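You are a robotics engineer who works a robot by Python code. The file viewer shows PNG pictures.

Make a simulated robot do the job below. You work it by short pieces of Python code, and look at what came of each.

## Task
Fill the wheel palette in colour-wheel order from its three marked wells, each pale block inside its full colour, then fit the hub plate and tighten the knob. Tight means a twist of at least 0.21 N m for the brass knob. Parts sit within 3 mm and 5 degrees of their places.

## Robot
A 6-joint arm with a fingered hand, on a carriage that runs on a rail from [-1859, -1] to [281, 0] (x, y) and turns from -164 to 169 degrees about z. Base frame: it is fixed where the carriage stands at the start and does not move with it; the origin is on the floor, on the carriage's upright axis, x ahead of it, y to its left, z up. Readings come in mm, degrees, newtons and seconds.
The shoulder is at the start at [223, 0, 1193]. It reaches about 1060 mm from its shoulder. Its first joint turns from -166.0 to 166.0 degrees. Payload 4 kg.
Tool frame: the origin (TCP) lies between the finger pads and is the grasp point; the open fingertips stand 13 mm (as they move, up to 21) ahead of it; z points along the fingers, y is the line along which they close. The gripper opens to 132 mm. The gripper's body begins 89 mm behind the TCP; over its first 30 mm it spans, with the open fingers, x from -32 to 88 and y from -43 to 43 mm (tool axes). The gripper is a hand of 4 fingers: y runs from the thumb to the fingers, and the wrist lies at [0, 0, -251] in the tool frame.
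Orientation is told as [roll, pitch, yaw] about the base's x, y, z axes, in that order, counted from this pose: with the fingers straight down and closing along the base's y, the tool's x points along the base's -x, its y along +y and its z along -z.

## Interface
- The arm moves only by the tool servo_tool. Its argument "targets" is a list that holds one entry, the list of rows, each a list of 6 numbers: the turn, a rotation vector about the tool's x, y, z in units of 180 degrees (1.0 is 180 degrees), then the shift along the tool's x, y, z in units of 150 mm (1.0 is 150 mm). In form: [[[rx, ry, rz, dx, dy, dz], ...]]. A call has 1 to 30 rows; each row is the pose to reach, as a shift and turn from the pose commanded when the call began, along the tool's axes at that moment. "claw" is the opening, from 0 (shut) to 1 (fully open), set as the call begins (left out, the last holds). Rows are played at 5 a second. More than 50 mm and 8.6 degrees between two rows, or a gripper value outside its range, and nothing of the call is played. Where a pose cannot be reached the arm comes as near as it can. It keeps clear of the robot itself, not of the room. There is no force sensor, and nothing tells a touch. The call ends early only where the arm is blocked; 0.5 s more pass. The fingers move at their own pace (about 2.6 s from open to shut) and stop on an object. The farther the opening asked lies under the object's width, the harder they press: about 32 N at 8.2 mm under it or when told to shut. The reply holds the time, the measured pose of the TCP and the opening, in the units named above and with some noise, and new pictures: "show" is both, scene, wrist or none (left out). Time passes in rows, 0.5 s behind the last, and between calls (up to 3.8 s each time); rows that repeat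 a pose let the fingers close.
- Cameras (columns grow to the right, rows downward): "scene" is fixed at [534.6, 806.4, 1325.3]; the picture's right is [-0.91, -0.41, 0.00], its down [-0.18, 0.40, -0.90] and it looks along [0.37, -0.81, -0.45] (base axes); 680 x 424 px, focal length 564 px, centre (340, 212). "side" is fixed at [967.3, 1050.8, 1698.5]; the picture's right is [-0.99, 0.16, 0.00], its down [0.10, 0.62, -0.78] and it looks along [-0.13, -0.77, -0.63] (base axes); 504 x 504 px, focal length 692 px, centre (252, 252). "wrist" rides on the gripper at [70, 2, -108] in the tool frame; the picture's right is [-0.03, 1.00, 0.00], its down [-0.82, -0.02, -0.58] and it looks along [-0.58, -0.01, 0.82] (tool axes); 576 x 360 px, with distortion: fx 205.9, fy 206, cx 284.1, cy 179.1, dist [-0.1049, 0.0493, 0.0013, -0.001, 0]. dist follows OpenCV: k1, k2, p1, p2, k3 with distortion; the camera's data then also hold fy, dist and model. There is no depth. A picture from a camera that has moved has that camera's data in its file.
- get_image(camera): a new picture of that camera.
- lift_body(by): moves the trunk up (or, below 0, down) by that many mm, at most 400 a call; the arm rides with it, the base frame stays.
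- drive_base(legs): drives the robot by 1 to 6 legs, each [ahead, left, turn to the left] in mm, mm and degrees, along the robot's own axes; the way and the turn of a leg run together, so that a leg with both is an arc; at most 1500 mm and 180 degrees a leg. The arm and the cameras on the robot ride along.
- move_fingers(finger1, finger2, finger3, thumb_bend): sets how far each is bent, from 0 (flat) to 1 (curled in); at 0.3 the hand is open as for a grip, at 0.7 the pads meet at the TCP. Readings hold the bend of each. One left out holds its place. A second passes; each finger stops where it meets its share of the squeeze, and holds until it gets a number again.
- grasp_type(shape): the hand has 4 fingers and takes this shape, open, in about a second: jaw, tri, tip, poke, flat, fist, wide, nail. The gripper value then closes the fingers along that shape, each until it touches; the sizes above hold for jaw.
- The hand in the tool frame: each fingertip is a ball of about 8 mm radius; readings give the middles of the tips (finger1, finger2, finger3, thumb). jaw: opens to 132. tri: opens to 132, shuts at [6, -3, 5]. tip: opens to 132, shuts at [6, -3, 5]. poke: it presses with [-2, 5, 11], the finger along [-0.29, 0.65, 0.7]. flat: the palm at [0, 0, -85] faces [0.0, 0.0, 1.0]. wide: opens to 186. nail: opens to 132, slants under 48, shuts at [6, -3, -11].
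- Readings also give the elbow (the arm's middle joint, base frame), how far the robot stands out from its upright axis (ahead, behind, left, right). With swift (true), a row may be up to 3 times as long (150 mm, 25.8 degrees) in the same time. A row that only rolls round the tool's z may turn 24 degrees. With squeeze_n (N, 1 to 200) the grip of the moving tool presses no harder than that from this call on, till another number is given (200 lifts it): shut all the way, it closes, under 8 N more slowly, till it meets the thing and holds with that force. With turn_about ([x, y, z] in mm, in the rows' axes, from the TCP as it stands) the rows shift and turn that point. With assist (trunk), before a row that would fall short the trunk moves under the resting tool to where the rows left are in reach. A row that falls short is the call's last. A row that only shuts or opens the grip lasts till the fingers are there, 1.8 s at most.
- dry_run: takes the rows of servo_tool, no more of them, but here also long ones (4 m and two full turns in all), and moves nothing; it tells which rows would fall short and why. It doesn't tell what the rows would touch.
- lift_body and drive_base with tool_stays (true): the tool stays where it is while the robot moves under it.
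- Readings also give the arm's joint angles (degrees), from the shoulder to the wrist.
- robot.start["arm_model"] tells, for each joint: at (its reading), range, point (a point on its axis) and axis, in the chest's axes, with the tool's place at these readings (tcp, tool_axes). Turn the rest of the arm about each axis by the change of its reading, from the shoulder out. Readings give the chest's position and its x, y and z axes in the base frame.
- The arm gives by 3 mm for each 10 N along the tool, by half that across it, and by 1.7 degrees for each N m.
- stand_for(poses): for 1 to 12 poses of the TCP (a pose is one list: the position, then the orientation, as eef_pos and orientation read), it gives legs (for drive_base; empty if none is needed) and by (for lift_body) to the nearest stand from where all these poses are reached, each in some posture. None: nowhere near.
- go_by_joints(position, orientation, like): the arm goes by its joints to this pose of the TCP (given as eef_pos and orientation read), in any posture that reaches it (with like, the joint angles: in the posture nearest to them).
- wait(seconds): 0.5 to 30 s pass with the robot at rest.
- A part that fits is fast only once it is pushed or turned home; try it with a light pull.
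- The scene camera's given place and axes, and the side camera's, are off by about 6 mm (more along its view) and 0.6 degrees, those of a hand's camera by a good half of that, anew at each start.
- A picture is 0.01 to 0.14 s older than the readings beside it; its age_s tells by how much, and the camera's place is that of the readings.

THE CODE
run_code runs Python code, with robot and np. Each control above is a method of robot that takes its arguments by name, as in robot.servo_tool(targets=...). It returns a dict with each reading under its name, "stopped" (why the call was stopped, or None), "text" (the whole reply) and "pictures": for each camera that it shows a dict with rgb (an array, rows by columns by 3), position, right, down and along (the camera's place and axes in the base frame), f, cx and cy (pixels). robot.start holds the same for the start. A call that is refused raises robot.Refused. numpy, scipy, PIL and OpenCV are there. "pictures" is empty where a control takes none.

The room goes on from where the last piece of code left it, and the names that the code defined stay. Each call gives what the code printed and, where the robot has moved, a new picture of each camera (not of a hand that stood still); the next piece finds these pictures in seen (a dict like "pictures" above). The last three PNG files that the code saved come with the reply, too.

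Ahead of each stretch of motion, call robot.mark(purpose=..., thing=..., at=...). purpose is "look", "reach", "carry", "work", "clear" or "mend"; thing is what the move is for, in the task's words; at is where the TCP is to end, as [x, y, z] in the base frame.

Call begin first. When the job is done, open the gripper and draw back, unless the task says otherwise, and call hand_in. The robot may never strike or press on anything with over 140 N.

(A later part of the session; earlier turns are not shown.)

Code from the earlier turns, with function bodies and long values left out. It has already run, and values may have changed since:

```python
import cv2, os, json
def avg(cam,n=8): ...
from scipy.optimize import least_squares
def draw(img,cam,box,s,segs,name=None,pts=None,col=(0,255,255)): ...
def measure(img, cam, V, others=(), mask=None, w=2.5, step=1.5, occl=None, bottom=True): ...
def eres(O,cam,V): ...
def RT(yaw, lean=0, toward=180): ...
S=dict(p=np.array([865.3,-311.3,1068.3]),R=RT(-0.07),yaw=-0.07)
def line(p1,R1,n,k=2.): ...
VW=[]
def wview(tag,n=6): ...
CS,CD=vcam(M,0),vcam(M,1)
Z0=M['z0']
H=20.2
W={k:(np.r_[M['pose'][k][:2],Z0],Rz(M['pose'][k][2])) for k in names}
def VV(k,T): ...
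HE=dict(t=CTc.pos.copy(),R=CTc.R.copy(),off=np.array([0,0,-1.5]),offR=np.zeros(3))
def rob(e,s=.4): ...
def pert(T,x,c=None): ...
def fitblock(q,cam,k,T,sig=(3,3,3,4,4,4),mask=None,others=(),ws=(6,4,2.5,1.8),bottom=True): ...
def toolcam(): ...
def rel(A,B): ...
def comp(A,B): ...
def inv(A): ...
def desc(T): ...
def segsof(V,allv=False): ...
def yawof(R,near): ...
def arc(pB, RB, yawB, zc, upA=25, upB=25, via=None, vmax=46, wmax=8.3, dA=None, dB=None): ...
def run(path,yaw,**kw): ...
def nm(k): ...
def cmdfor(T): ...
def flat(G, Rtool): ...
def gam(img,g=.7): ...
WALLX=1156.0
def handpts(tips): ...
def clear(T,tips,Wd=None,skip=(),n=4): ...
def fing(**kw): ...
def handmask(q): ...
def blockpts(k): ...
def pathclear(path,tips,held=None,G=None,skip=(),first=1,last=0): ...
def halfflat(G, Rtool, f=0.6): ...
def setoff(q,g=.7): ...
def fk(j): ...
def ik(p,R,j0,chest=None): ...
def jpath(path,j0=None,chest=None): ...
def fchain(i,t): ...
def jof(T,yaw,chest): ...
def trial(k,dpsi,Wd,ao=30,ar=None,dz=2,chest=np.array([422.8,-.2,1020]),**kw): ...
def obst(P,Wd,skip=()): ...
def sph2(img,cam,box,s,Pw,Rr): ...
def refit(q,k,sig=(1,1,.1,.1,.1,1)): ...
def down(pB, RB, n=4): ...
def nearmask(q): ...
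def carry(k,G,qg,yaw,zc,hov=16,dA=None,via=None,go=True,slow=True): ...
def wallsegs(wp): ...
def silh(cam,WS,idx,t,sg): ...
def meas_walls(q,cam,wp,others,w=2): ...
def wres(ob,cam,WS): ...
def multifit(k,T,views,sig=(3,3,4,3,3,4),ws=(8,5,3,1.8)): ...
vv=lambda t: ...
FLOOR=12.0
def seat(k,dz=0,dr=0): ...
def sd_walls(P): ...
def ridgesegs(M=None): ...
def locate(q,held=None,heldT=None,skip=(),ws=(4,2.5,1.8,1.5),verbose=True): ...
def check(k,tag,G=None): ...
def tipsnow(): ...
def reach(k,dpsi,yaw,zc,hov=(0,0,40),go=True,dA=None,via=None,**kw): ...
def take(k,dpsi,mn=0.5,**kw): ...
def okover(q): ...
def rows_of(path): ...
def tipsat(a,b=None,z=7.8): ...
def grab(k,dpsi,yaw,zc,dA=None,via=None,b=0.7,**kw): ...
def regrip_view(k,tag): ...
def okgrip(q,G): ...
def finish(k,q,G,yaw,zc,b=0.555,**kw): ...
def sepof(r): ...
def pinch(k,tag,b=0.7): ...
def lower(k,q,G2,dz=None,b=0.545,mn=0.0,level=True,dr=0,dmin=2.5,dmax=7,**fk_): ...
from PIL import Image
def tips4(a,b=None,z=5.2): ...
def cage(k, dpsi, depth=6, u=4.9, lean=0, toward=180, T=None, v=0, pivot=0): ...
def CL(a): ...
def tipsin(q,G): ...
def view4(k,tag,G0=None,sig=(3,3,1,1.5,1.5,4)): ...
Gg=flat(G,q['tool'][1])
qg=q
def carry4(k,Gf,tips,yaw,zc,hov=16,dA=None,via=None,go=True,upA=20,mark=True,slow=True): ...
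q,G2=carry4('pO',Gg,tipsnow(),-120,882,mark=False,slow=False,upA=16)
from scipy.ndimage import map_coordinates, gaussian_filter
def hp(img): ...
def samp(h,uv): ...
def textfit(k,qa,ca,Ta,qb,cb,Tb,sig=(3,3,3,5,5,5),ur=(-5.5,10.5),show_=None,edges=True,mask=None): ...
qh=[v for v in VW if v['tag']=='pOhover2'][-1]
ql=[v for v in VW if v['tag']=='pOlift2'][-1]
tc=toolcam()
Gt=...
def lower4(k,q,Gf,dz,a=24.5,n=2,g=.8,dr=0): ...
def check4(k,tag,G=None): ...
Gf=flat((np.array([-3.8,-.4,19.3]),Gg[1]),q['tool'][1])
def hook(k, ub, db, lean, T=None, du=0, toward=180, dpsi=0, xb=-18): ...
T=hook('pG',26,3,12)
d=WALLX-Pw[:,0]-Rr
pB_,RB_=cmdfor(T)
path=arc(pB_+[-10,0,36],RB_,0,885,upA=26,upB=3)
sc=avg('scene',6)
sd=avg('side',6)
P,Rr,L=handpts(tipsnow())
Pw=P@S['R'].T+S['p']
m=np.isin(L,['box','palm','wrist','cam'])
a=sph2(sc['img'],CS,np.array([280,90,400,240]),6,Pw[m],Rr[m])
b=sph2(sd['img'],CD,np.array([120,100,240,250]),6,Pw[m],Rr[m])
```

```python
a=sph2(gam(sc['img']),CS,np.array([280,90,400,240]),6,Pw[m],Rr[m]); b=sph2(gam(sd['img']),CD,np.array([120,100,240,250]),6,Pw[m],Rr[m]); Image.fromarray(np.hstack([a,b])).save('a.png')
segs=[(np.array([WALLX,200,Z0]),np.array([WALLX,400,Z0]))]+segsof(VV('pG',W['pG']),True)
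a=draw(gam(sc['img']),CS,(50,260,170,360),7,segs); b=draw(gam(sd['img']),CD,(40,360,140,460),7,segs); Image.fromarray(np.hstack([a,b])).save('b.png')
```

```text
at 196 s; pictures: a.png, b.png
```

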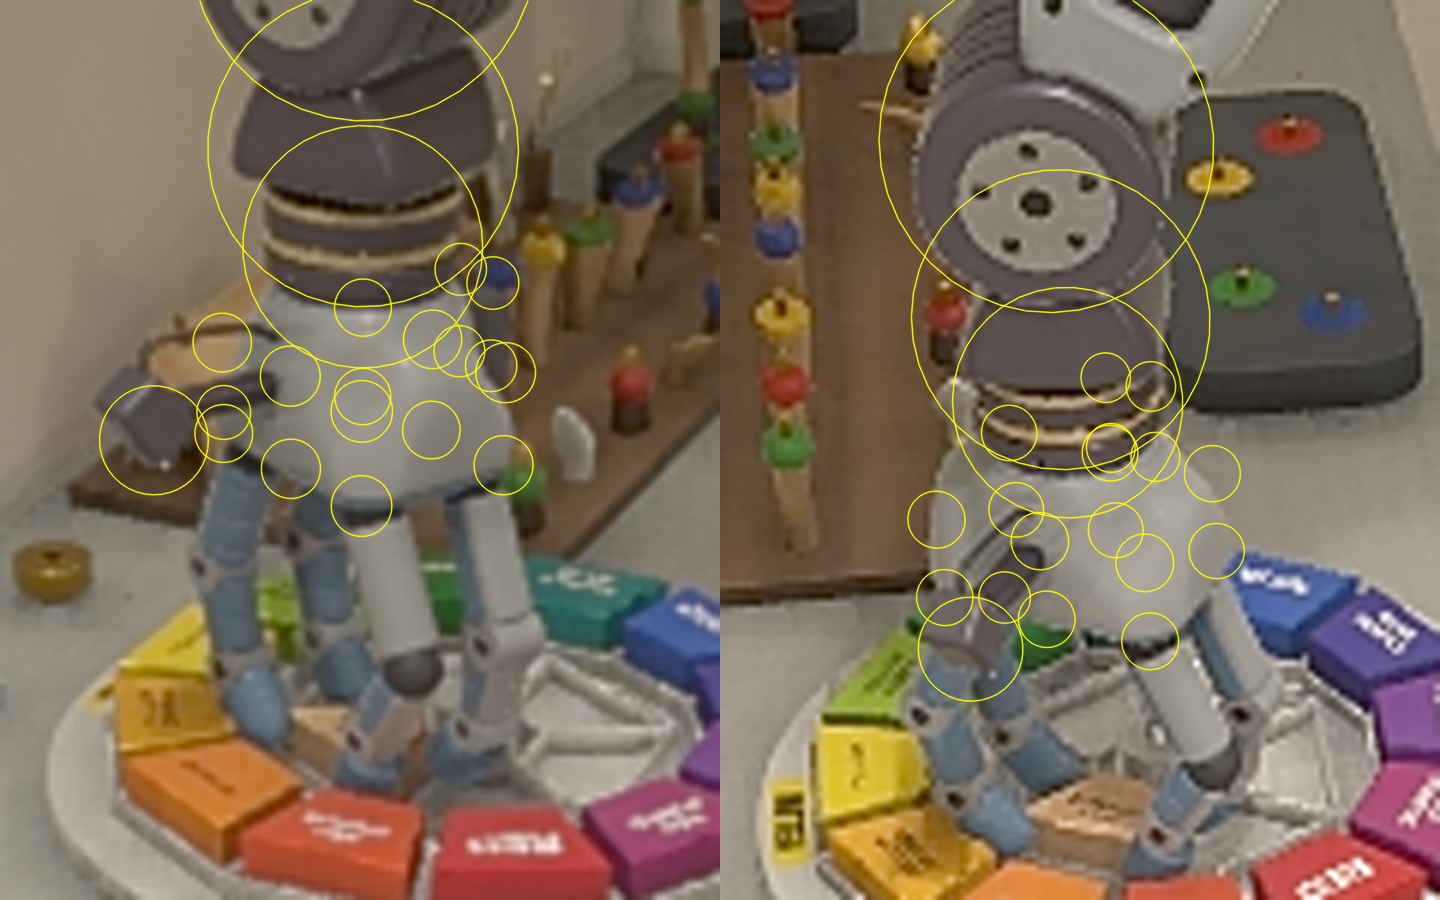

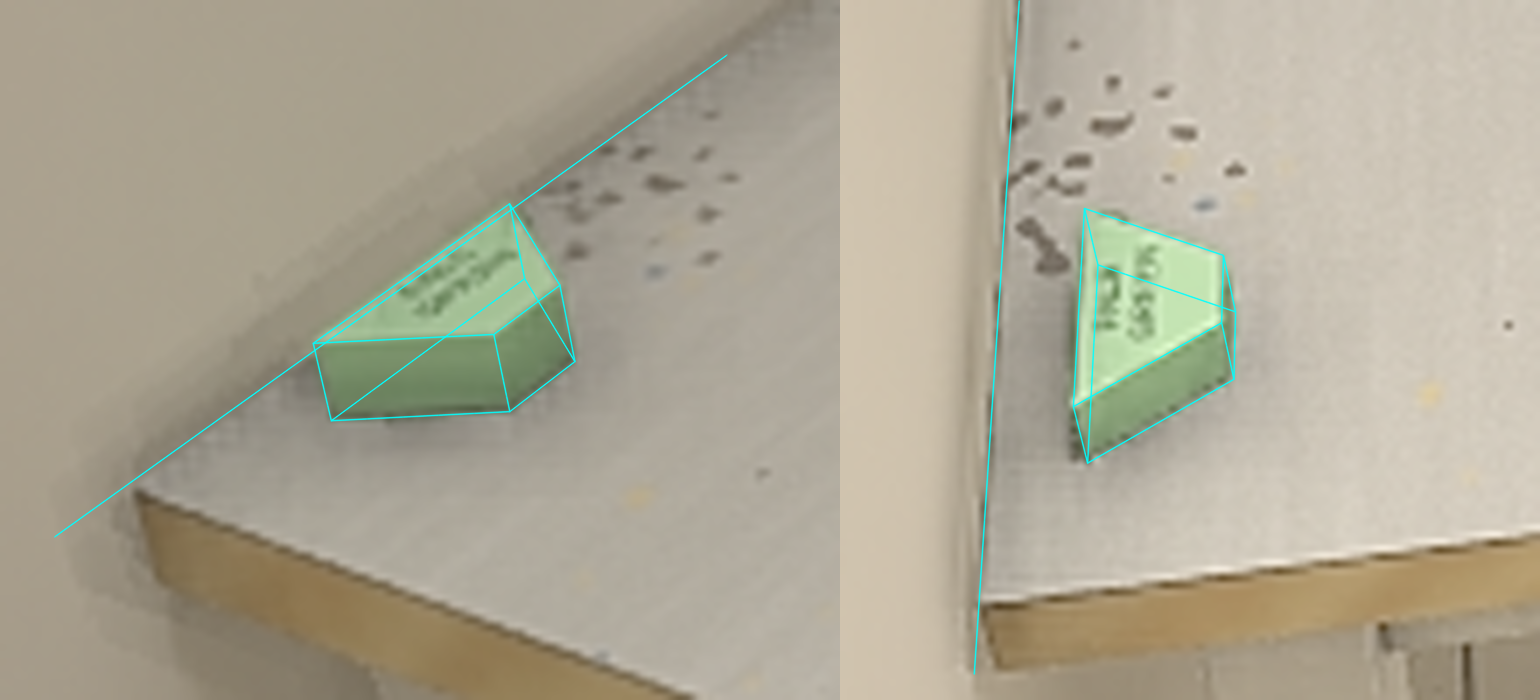

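```python
T=hook('pG',26,3,12); pB_,RB_=cmdfor(T); path=arc(pB_+[-10,0,32],RB_,0,885,upA=26,upB=3)
print(pathclear(path,tipsnow(),first=0),pathclear(path,tipsnow(),first=1))
robot.mark(purpose='reach',thing=nm('pG'),at=[float(v) for v in pB_])
r=run(path,yawof(RB_,0))
q=wview('pGhover',4); q['mask']=handmask(q); c=locate(q); inf=refit(q,'pG'); print(inf, desc(W['pG']))
segs=[(np.array([WALLX,200,Z0]),np.array([WALLX,400,Z0]))]+segsof(VV('pG',W['pG']),True)
draw(gam(q['img']),c,(140,60,440,300),4,segs,'a.png')
sc=avg('scene',6); sd=avg('side',6)
P,Rr,L=handpts(tipsnow()); Pw=P@S['R'].T+S['p']; m=np.isin(L,['box','palm','cam','f2d','f3d'])
a=sph2(gam(sc['img']),CS,np.array([60,150,190,350]),5,Pw[m],Rr[m]); b=sph2(gam(sd['img']),CD,np.array([20,250,170,450]),5,Pw[m],Rr[m]); Image.fromarray(np.hstack([a,b])).save('b.png')
```

```text
(-0.3, 'pO', 'f1d', 0) (8.7, 'pO', 'f1d', 1)
t 200.2 rows 19 stop None cmd [1115.92  318.98  853.52] err [-1.12  0.62  0.28] [ 0.05 -0.05  0.04] j [-29.9, 44.1, 0.0, 84.0, -8.9, 42.0, -53.8] tips [[18.0, 25.1, 5.5], [-17.4, 24.7, 5.4], [-17.3, -24.9, 5.1], [19.0, -23.8, 4.9]] [0.6, 0.6, 0.6, 0.6] 33.1
cam in cmd tool [  71.48    2.38 -108.97] [ 0.09 -0.02  0.05]
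pGhover n 86 med 0.35 tool-cmd [ 0.09  1.15 -1.96] [ 0.04 -0.1   0.08]
{'x': array([-0.04,  0.02,  0.04,  0.  , -0.02,  0.34]), 'n': 141, 'med': np.float64(0.30025290373122954), 'sd': array([0.12, 0.14, 0.1 , 0.1 , 0.1 , 0.34])} [1118.07  319.83  802.88    0.      0.      0.11]
at 200 s; pictures: scene, wrist, side, a.png, b.png
```

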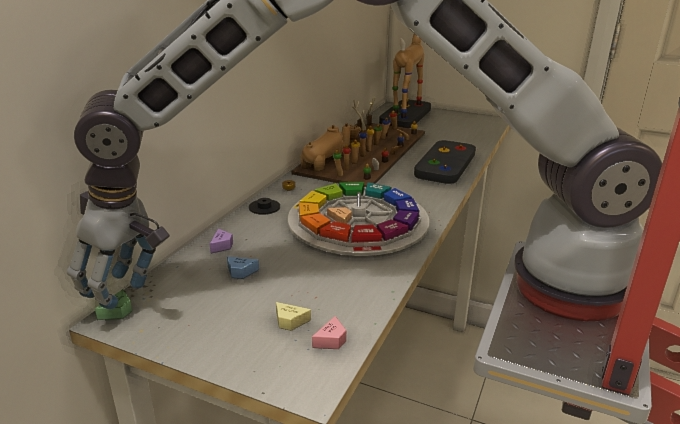

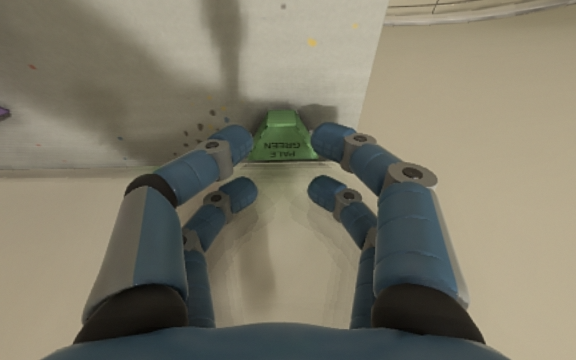

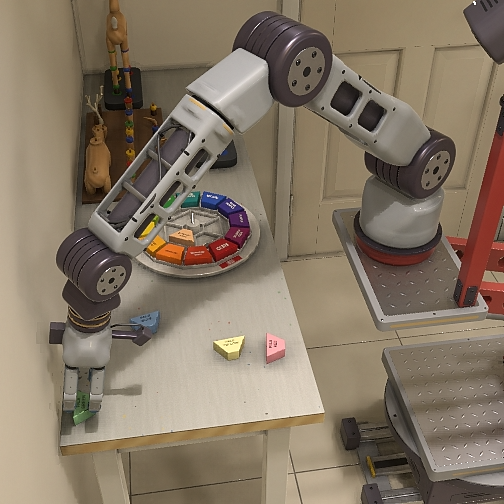

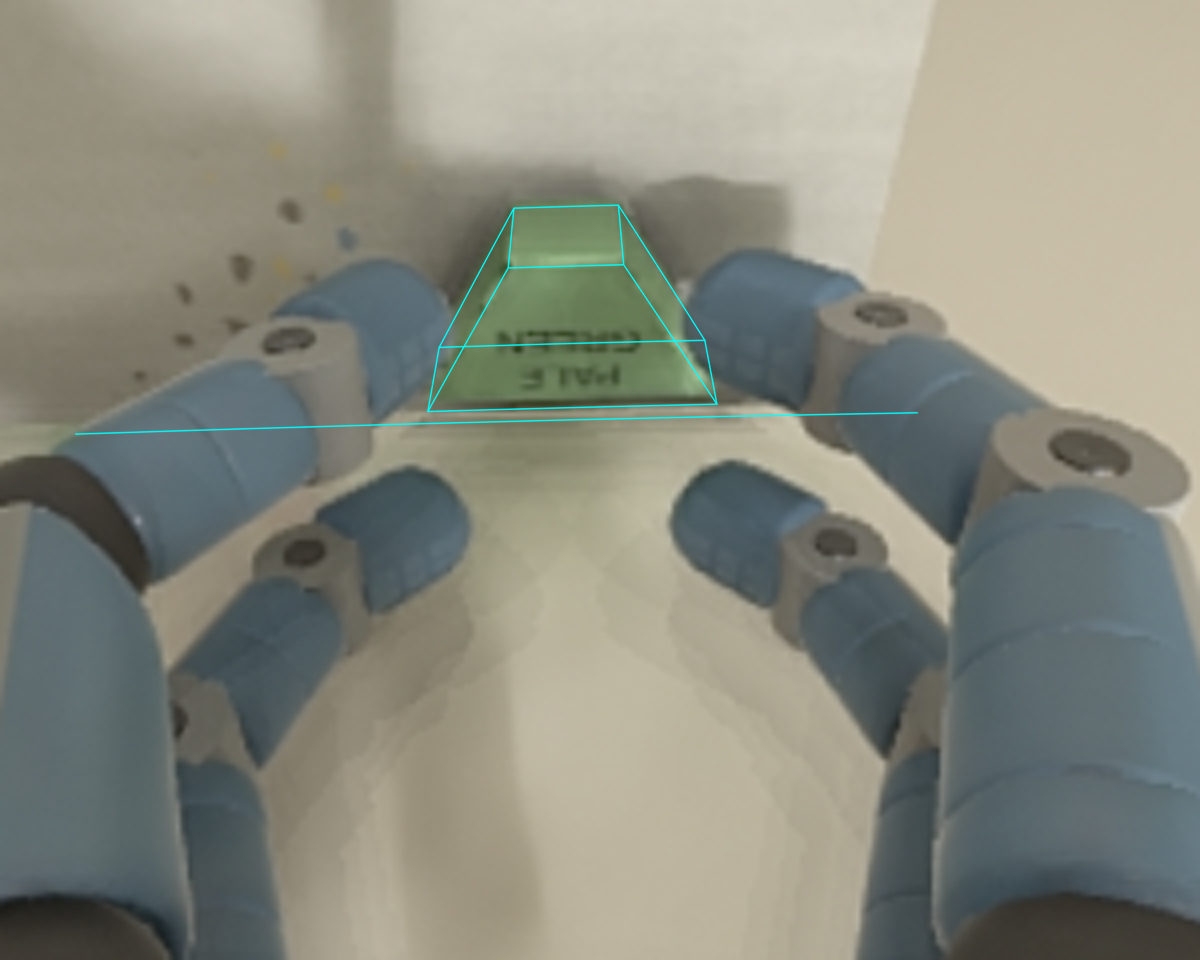

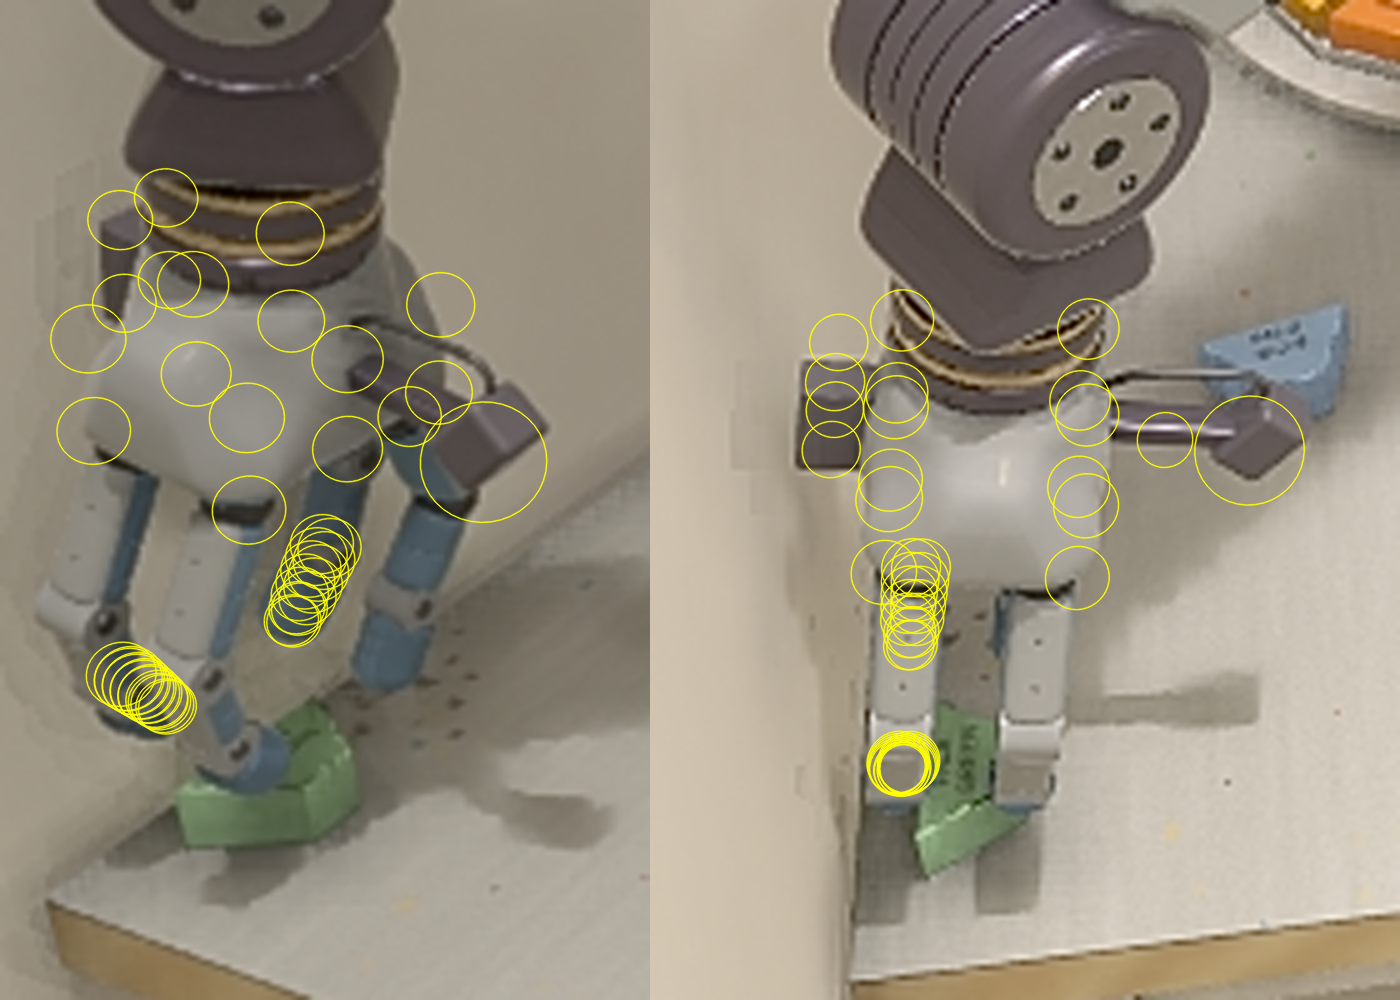

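```python
HE['off']=np.array([-0.3,1.1,-1.2])
T=hook('pG',25.8,3.2,12); pB_,RB_=cmdfor(T)
path=down(pB_,RB_,5)
ss=[.08,.27,.52,.77,.94,1]; s2=[0,.17,.45,.75,.94,1]
Ts=[hook('pG',25.8,3.2+3.6*b,12*(1-b),du=-31*a) for a,b in zip(ss,s2)]
print([clear(t,tipsnow(),skip=['pG'],n=2) for t in Ts])
print(pathclear(path,tipsnow(),first=0),pathclear(path,tipsnow(),first=0,skip=['pG']))
r=run(path,S['yaw'])
q=wview('pGhook',4); q['mask']=handmask(q)
G0=rel((S['p']+HE['off'],T[1]),W['pG'])
G,inf=fitblock(q,toolcam(),'pG',G0,sig=(3,3,2,.7,.7,3),ws=(4,3,1.8),mask=nearmask(q)); print(inf); print(tipsin(q,G))
draw(gam(q['img']),toolcam(),(200,80,380,230),6,segsof(VV('pG',G),True),'b.png',pts=np.array(q['read']['fingertips']));
```

```text
[[(1.4, 'table', 'f1d'), (6.2, 'wall', 'box')], [(2.1, 'table', 'f1d'), (7.7, 'wall', 'box')], [(3.2, 'table', 'f1d'), (8.2, 'wall', 'box')], [(4.4, 'table', 'f1d'), (8.3, 'wall', 'box')], [(5.2, 'table', 'f1d'), (8.8, 'wall', 'box')], [(5.4, 'table', 'f1d'), (9.1, 'wall', 'box')]]
(-1.0, 'pG', 'f3d', 4) (1.5, 'table', 'f1d', 4)
t 201.6 rows 5 stop None cmd [1125.48  318.75  822.42] err [-0.98  0.05  0.48] [0.02 0.05 0.09] j [-29.4, 47.5, 0.0, 82.7, -9.0, 39.9, -54.5] tips [[18.0, 25.1, 5.5], [-17.4, 24.7, 5.4], [-17.3, -24.9, 5.1], [19.0, -23.8, 4.9]] [0.6, 0.6, 0.6, 0.6] 33.1
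cam in cmd tool [  70.58    2.63 -110.53] [-0.07  0.01 -0.2 ]
{'x': array([-0.21, -0.01, -2.11, -0.41,  2.21, -0.21]), 'n': 208, 'med': np.float64(0.24413340755027277), 'sd': array([0.29, 0.08, 0.35, 0.37, 0.34, 0.32])}
[[ -9.04  25.11  11.15]
 [ 25.25  24.78  19.94]
 [ 25.27 -24.82  19.87]
 [ -9.97 -23.79  11.16]]
at 202 s; pictures: scene, wrist, side, b.png
```

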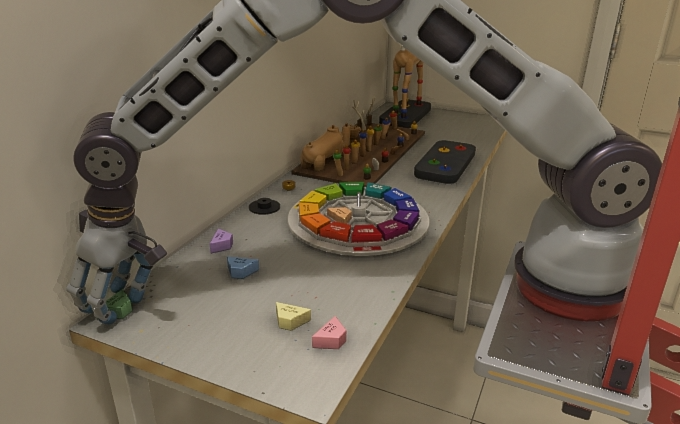

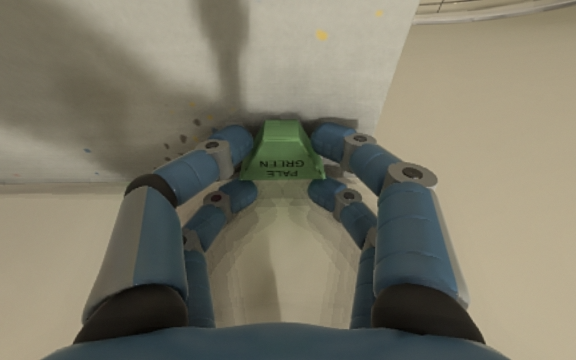

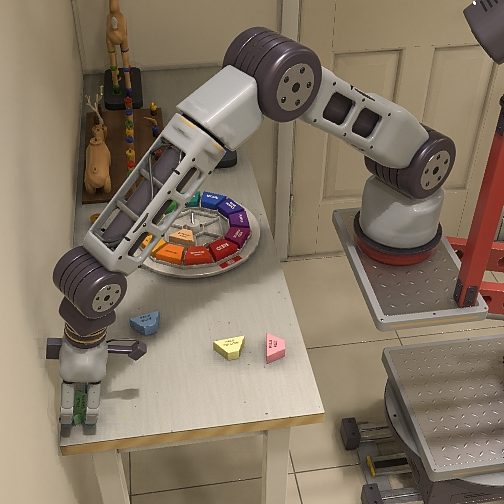

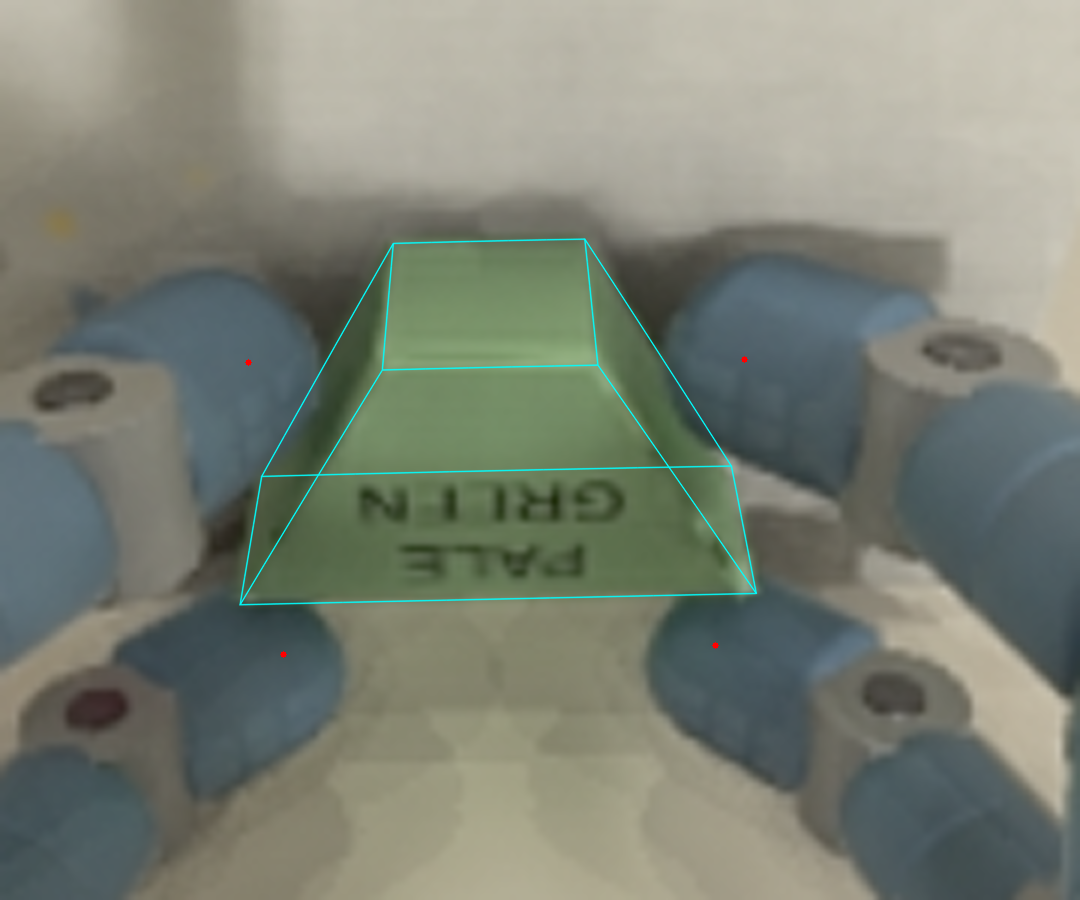

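```python
HE['off']=np.array([-0.4,1.1,-0.5])
ss=[.09,.28,.53,.78,.94,1]; s2=[.06,.25,.52,.78,.95,1]
Ts=[hook('pG',25.8,3.3+3.5*b,12*(1-b),du=-31*a) for a,b in zip(ss,s2)]
print([clear(t,tipsnow(),skip=['pG'],n=2) for t in Ts])
path=[cmdfor(t) for t in Ts]
robot.mark(purpose='work',thing=nm('pG'),at=[float(v) for v in path[-1][0]])
r=run(path,S['yaw'],squeeze_n=10)
Wold=W['pG']; W['pG']=(Ts[-1][0]+Ts[-1][1]@np.array([6.1,0,0])-[0,0,Ts[-1][0][2]-Z0],Wold[1]); print(desc(W['pG']))
q,G=view4('pG','pGslid',sig=(3,3,.7,1,1,4))
```

```text
[[(1.5, 'table', 'f1d'), (4.9, 'wall', 'box')], [(2.3, 'table', 'f1d'), (5.9, 'wall', 'box')], [(3.4, 'table', 'f1d'), (6.7, 'wall', 'box')], [(4.5, 'table', 'f1d'), (7.9, 'wall', 'box')], [(5.2, 'table', 'f1d'), (8.5, 'wall', 'box')], [(5.4, 'table', 'f1d'), (9.1, 'wall', 'box')]]
t 203.0 rows 6 stop None cmd [1095.27  318.69  821.98] err [-1.27  0.71 -0.98] [-0.   -0.15  0.09] j [-28.5, 49.3, 0.0, 78.1, -0.1, 52.5, -61.6] tips [[18.0, 25.1, 5.5], [-17.4, 24.7, 5.4], [-17.3, -24.9, 5.1], [19.0, -23.8, 4.9]] [0.6, 0.6, 0.6, 0.6] 33.1
[1088.77  319.77  802.88    0.      0.      0.11]
cam in cmd tool [  71.45    2.83 -107.03] [ 0.05 -0.4  -0.03]
pGslid n 0 med nan tool-cmd [-0.4  1.1 -0.5] [-0.   -0.15  0.1 ]
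moved [ 0.43 -0.   -0.04 -0.09  0.07 -0.37] 93 0.11 in hand [   5.69   -0.03   18.64  179.91   -0.07 -179.63]
tips in block
 [[-12.49  25.03  13.16]
 [ 22.92  24.86  13.31]
 [ 23.14 -24.74  13.53]
 [-13.17 -23.88  13.68]]
at 203 s; pictures: scene, wrist, side, b.png
```

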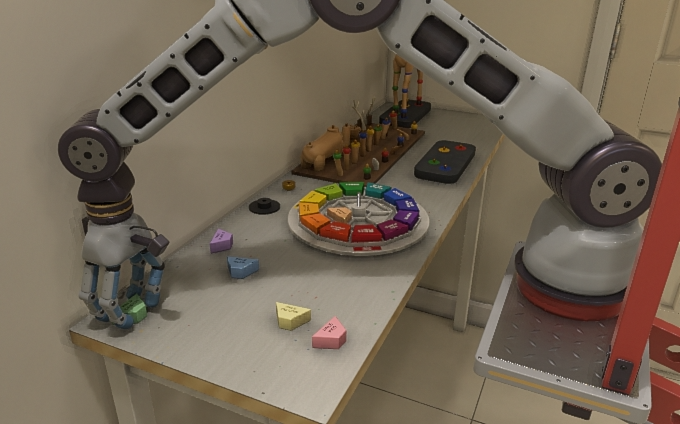

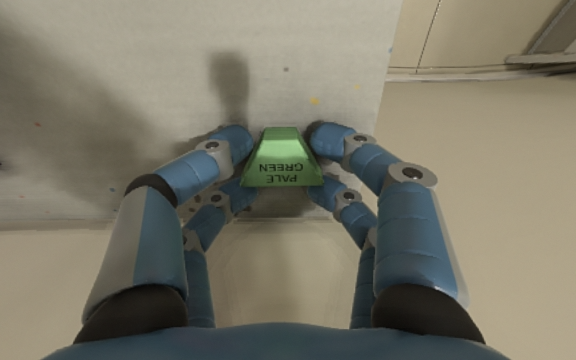

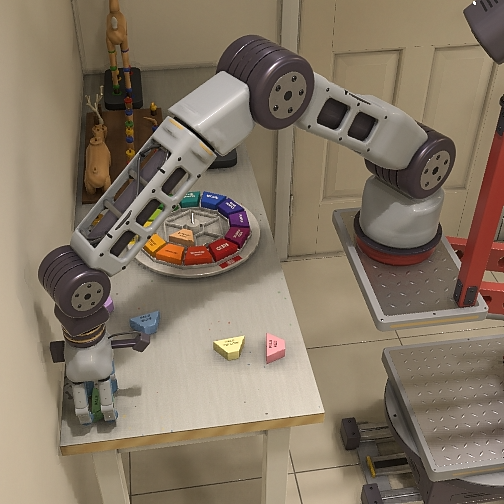

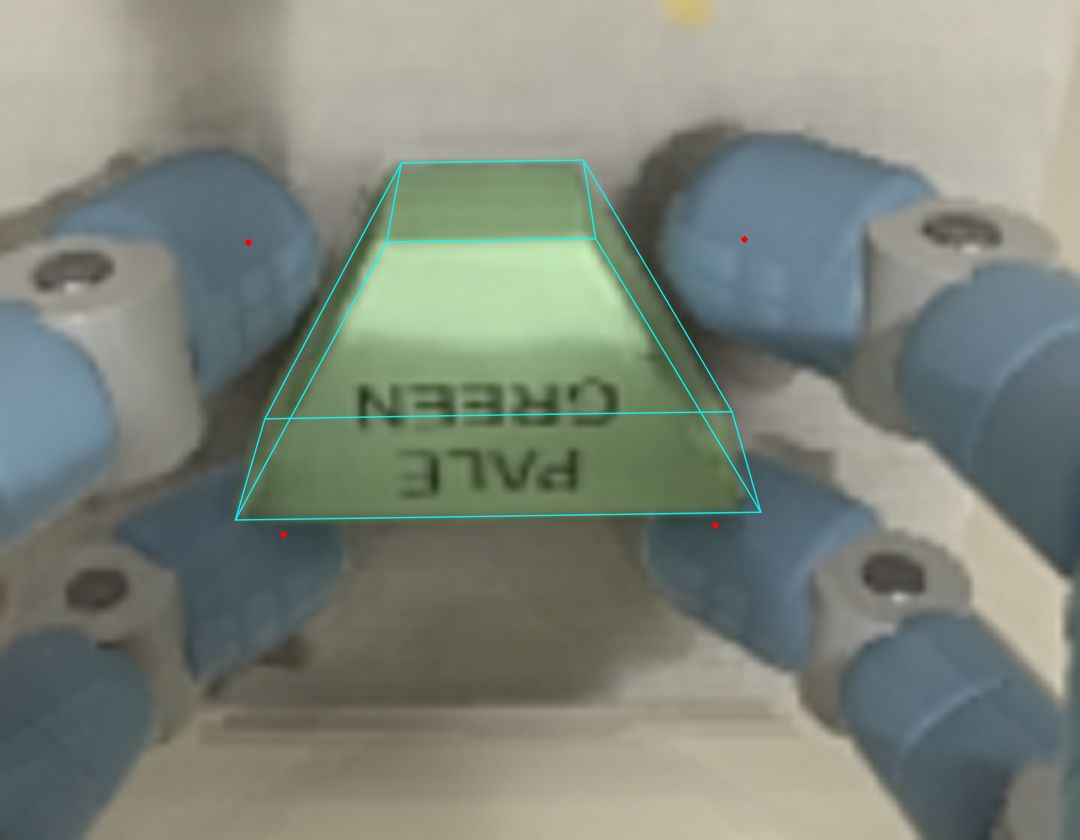

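```python
qs,Gs=q,G
robot.mark(purpose='reach',thing=nm('pG'),at=[float(v) for v in S['p']])
r=fing(finger1=.7,thumb_bend=.7)
q,G=view4('pG','pGgrip',G0=Gs,sig=(3,3,.7,1.5,1.5,4))
Gt=textfit('pG',qs,tc,Gs,q,tc,Gs,edges=False); print(desc(Gt))
```

```text
t 204.4 None [[18.3, 24.7, 7.7], [-18.4, 25.1, 5.0], [-17.3, -24.9, 5.1], [17.3, -10.0, 6.4]] [0.59, 0.6, 0.6, 0.7]
cam in cmd tool [  71.45    2.73 -107.33] [ 0.02 -0.38 -0.04]
pGgrip n 0 med nan tool-cmd [-0.4  1.1 -0.5] [-0.   -0.15  0.1 ]
moved [ 1.45  0.13  0.61 -0.18 -2.39  3.31] 74 0.2 in hand [  3.56   0.05  18.02 179.66   2.31 177.05]
tips in block
 [[-13.02  25.3   11.  ]
 [ 23.73  23.81  12.21]
 [ 20.06 -26.07  11.96]
 [-13.76  -9.41  12.12]]
text [ 7.33  4.12 -8.24 -4.88 -8.5   2.46] sd [0.34 0.07 0.49 1.15 1.22 0.58] ncc 0.434
[ -4.06   2.69  26.66 174.81   8.31 177.52]
at 204 s; pictures: scene, wrist, side, b.png
```

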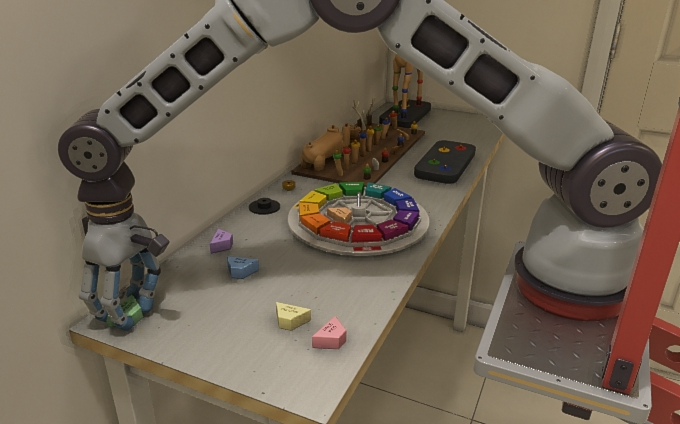

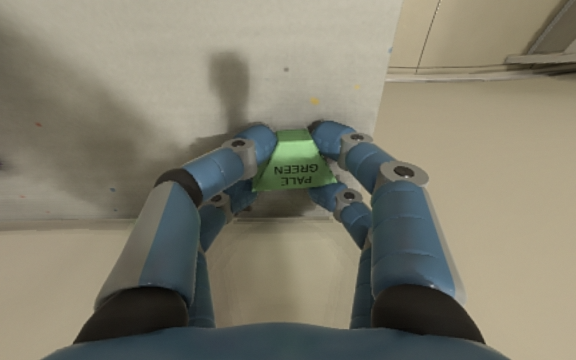

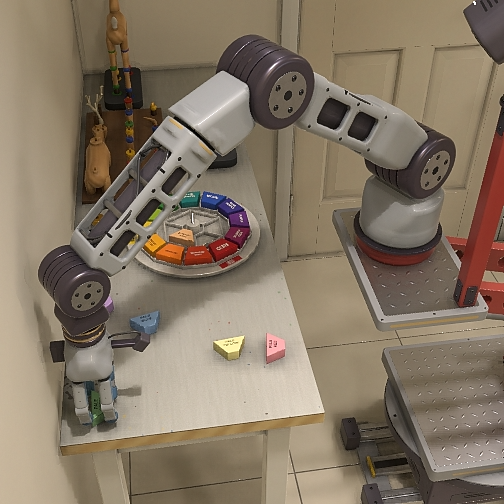

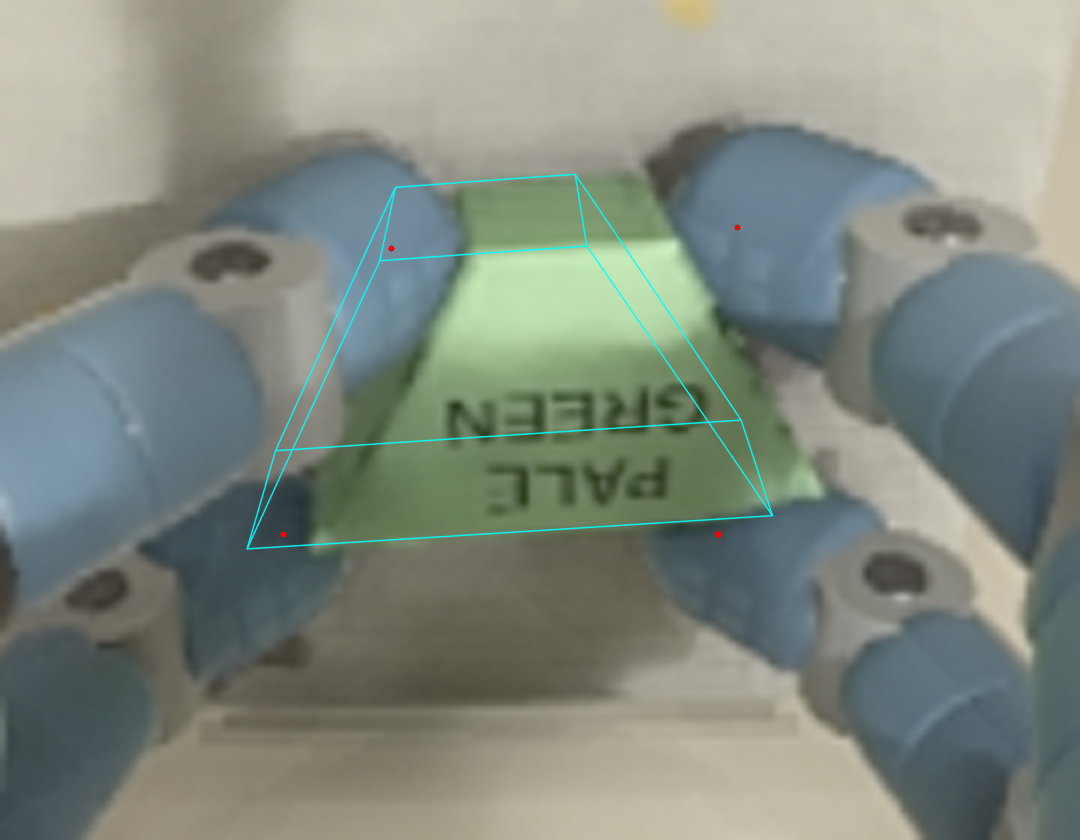

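```python
G0=(Gs[0]+[0,7.5,0],Gs[1])
G,inf=fitblock(q,toolcam(),'pG',G0,sig=(3,3,3,8,8,8),ws=(6,4,3,1.8),mask=nearmask(q)); print(inf,desc(G)); 
Gt=textfit('pG',qs,tc,Gs,q,tc,G,edges=True,mask=nearmask(q),sig=(3,3,3,8,8,8)); print(desc(Gt)); print(tipsin(q,Gt)); print((VV('pG',comp(q['tool'],Gt))[:,2]-Z0))
draw(gam(q['img']),toolcam(),(200,100,380,240),6,segsof(VV('pG',Gt),True),'b.png',pts=np.array(q['read']['fingertips']));
```

```text
{'x': array([ 1.21,  1.28,  0.25, -8.49, -3.07, -1.7 ]), 'n': 132, 'med': np.float64(0.23649576997581845), 'sd': array([0.26, 0.15, 0.45, 0.75, 0.58, 0.54])} [   3.67    6.34   18.18  171.45    3.11 -178.17]
text [-0.09 -0.05  0.41  3.08 -0.68  1.35] sd [0.24 0.1  0.39 0.78 0.63 0.42] ncc 0.916
[   3.56    7.21   17.88  174.45    3.62 -179.59]
[[-14.19  16.23  12.72]
 [ 22.6   16.85  13.16]
 [ 21.85 -32.92   8.27]
 [-12.87 -18.42  10.58]]
[24.51 19.08 18.85 20.72  4.45 -0.99 -1.21  0.65]
at 204 s; pictures: b.png
```

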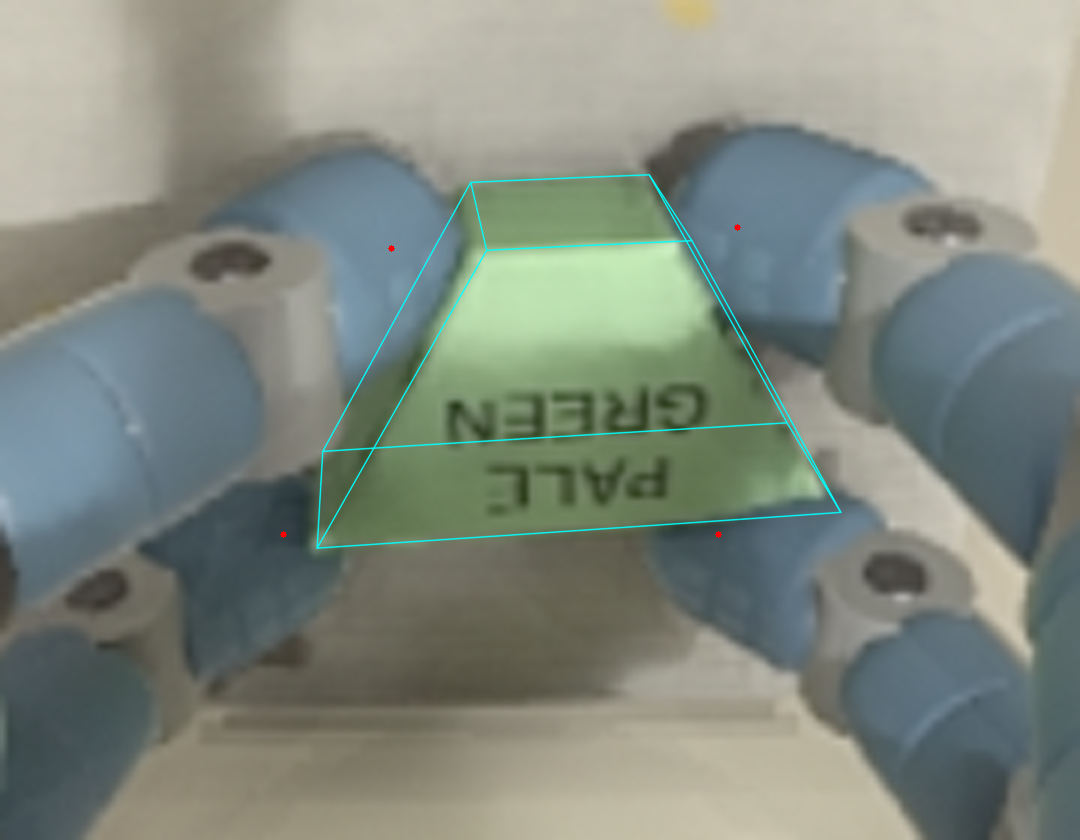

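```python
p0=S['p'].copy(); robot.mark(purpose='mend',thing=nm('pG'),at=[float(v) for v in p0+[1,7,0]])
r=run([(p0+[2,0,0],S['R']),(p0+[3.5,1.5,0],S['R']),(p0+[3.5,5,0],S['R']),(p0+[3.5,6.8,0],S['R'])],S['yaw'],claw=CL(24.5))
G0=(np.array([7.5,0,18.64]),Gs[1])
q,G=view4('pG','pGre',G0=G0,sig=(3,3,.5,1,1,6))
```

```text
t 205.8 rows 4 stop None cmd [1098.77  325.49  821.98] err [-0.97  0.31 -1.08] [-0.   -0.15  0.09] j [-28.9, 50.2, 0.0, 76.4, -0.1, 53.3, -61.2] tips [[18.1, 25.6, 6.4], [-17.6, 31.5, 4.3], [-17.7, -31.3, 5.4], [18.3, -23.9, 5.7]] [0.59, 0.55, 0.55, 0.61] 37.0
cam in cmd tool [  71.85    2.03 -107.53] [-0.01 -0.28 -0.13]
pGre n 0 med nan tool-cmd [-0.4  1.1 -0.5] [-0.   -0.15  0.1 ]
moved [-1.24  0.13  0.11  0.04 -0.78 -6.73] 57 0.73 in hand [   8.51    0.14   18.53  179.98    0.71 -172.9 ]
tips in block
 [[-12.51  24.08  12.29]
 [ 22.22  34.34  13.97]
 [ 30.06 -27.96  12.75]
 [ -6.58 -25.07  12.9 ]]
at 206 s; pictures: scene, wrist, side, b.png
```

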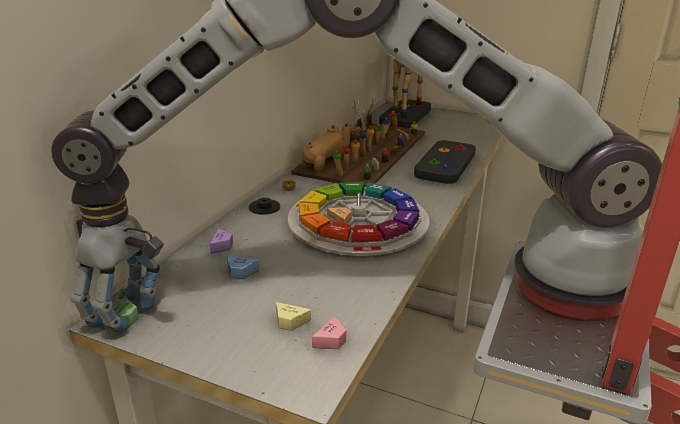

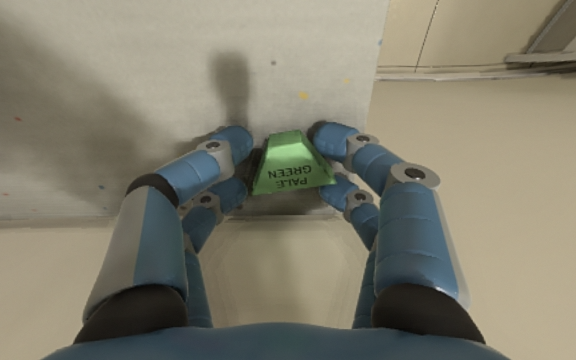

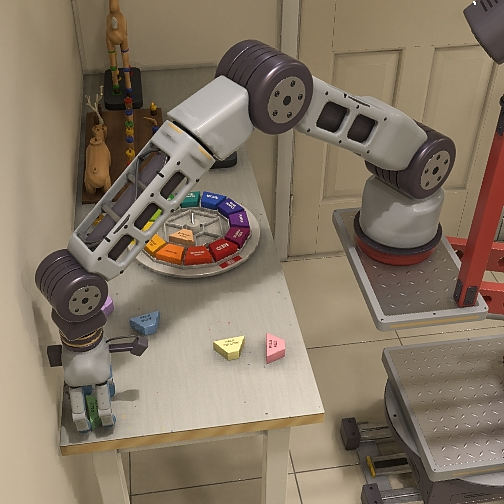

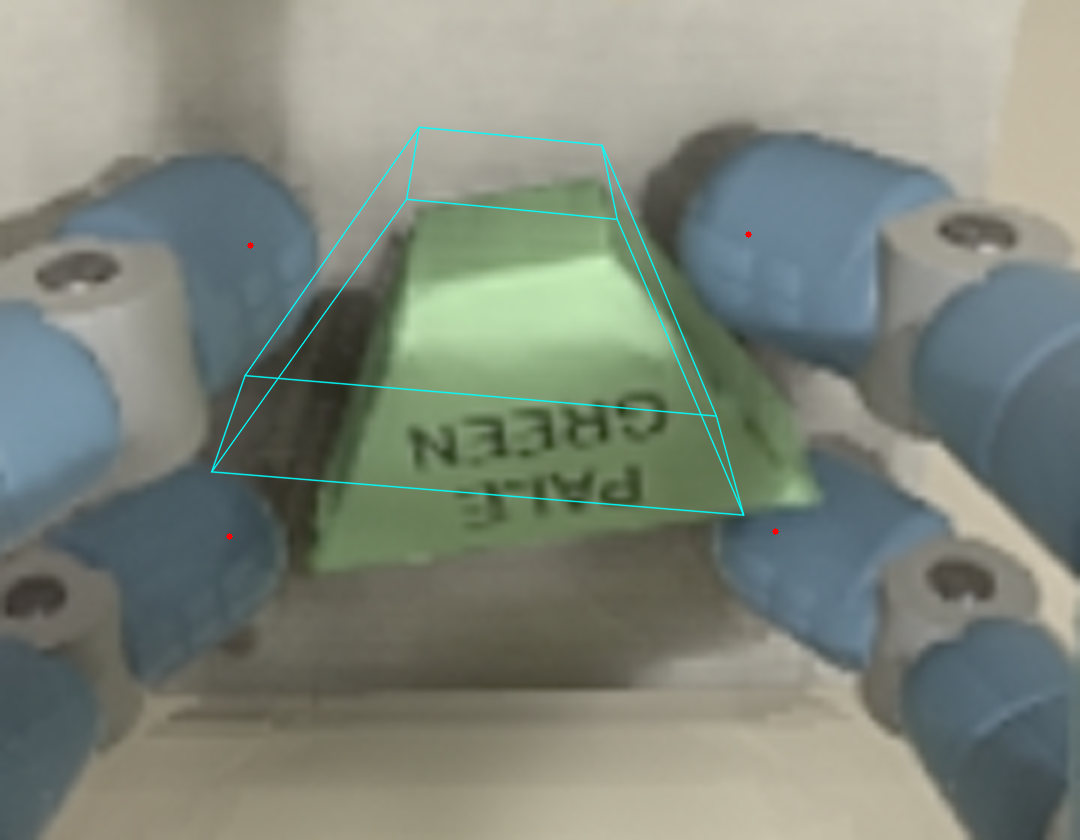

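```python
def flatcorners(cam,k,T,obs):
    # obs: {vertex index: pixel}; the block stays level
    idx=list(obs); uv=np.array([obs[i] for i in idx])
    s=least_squares(lambda x:(cam.proj(VV(k,pert(T,np.r_[x[0],x[1],0,0,0,x[2]]))[idx])-uv).ravel(),np.zeros(3)); print(s.x,s.fun.round(1))
    return pert(T,np.r_[s.x[0],s.x[1],0,0,0,s.x[2]])
print(tc.proj(VV('pG',Gs)))
zz=lambda p:(np.array(p)+.5)/6-.5+[200,100]
G1=flatcorners(tc,'pG',Gs,{4:zz((308,577)),5:zz((822,503)),2:zz((600,179)),3:zz((417,209))})
G,inf=fitblock(q,tc,'pG',G1,sig=(3,3,.3,.5,.5,4),ws=(2.5,1.8),mask=nearmask(q)); print(inf,desc(G)); print(tipsin(q,G))
draw(gam(q['img']),tc,(200,100,380,240),6,segsof(VV('pG',G),True),'b.png',pts=np.array(q['read']['fingertips']));
```

```text
[[238.75 186.17]
 [326.3  184.87]
 [298.77 139.3 ]
 [263.94 139.86]
 [243.65 169.32]
 [321.5  168.13]
 [296.73 126.19]
 [266.41 126.68]]
[2.78 4.41 7.61] [  2.9 -19.3  -6.3 -16.7   3.1  12.6  -0.4  12.2]
{'x': array([ 0.16, -0.39,  0.18,  0.02, -0.32,  1.39]), 'n': 153, 'med': np.float64(0.1860205519906898), 'sd': array([0.17, 0.11, 0.26, 0.36, 0.32, 0.29])} [  2.59   4.01  18.46 179.93   0.23 171.37]
[[-12.05  23.66  12.14]
 [ 24.14  24.13  14.09]
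 [ 14.81 -37.97  12.96]
 [-19.67 -25.25  12.81]]
at 206 s; pictures: b.png
```

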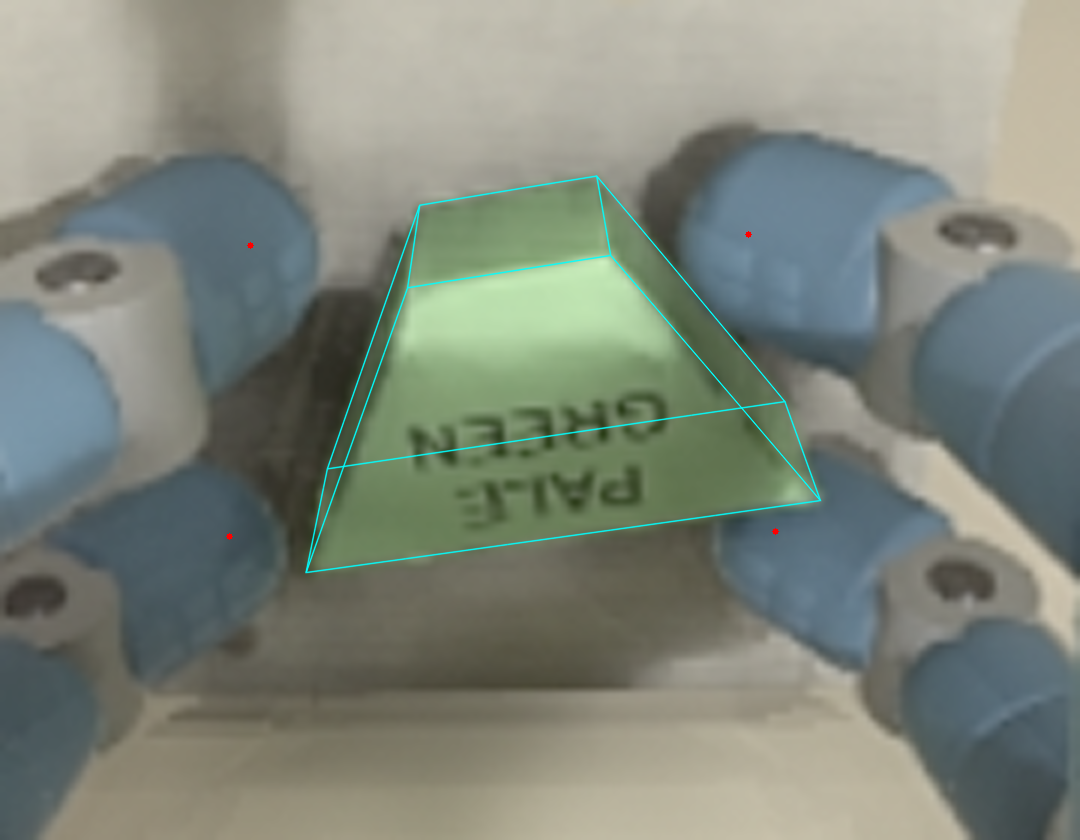

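```python
Tb=comp(q['tool'],G); W['pG']=flat(Tb,np.eye(3)); W['pG'][0][2]=Z0; print(desc(W['pG']))
T1=hook('pG',26,5.6,4.5); T2=hook('pG',26,7,0,du=-11)
print(clear(T1,tips4(31.5),n=3),clear(T1,tips4(24),n=3),clear(T2,tips4(24),skip=['pG'],n=3))
p1,R1=cmdfor(T1); path=line(p1,R1,3,1.); print(pathclear(path,tips4(31.5),first=0))
assert clear(T1,tips4(31.5),n=1)[0][0]>1
r=run(path,yawof(R1,S['yaw']),claw=CL(31))
ss=[0,.15,.55,.88,1]
path=[cmdfor(hook('pG',26,5.6+1.4*s,4.5*(1-s),du=-11*s)) for s in ss]
r=run(path,S['yaw'],claw=CL(24))
q,G=view4('pG','pGslid2',G0=Gs,sig=(3,3,.5,1,1,4))
```

```text
[1095.7   330.6   802.88    0.      0.      8.74]
[(2.4, 'pG', 'f3d'), (3.7, 'table', 'f1d'), (9.2, 'wall', 'box')] [(0.0, 'pG', 'f2d'), (3.8, 'table', 'f1d'), (9.2, 'wall', 'box')] [(5.5, 'table', 'f1d'), (10.6, 'wall', 'box'), (126.9, 'pB', 'thp')]
(-0.1, 'pG', 'f2d', 0)
t 206.9 rows 3 stop None cmd [1103.66  330.72  821.77] err [-0.86  0.18 -0.77] [0.02 0.31 0.14] j [-29.9, 49.1, 0.0, 78.7, -2.7, 48.6, -67.2] tips [[18.6, 31.4, 4.6], [-18.3, 31.0, 5.9], [-17.7, -31.3, 5.4], [17.9, -31.5, 5.6]] [0.56, 0.56, 0.56, 0.56] 45.9
t 208.8 rows 5 stop None cmd [1093.14  329.05  821.78] err [-1.74 -0.35 -1.58] [-0.02 -0.05 -0.04] j [-29.3, 49.8, 0.0, 77.2, 0.1, 53.1, -69.4] tips [[18.5, 23.8, 5.2], [-17.4, 24.3, 4.5], [-18.0, -24.3, 5.4], [18.0, -24.0, 5.5]] [0.61, 0.6, 0.6, 0.6] 33.0
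cam in cmd tool [  72.99    1.74 -107.83] [ 0.05 -0.08 -0.02]
pGslid2 n 0 med nan tool-cmd [-0.4  1.1 -0.5] [ 0.   -0.15  0.1 ]
moved [-0.04  0.05  0.45 -0.17 -0.36  0.07] 95 0.13 in hand [   5.63   -0.03   18.19  179.74    0.29 -179.7 ]
tips in block
 [[-12.93  23.7   13.16]
 [ 22.97  24.39  13.69]
 [ 23.82 -24.2   12.56]
 [-12.18 -24.09  12.64]]
at 209 s; pictures: scene, wrist, side, b.png
```

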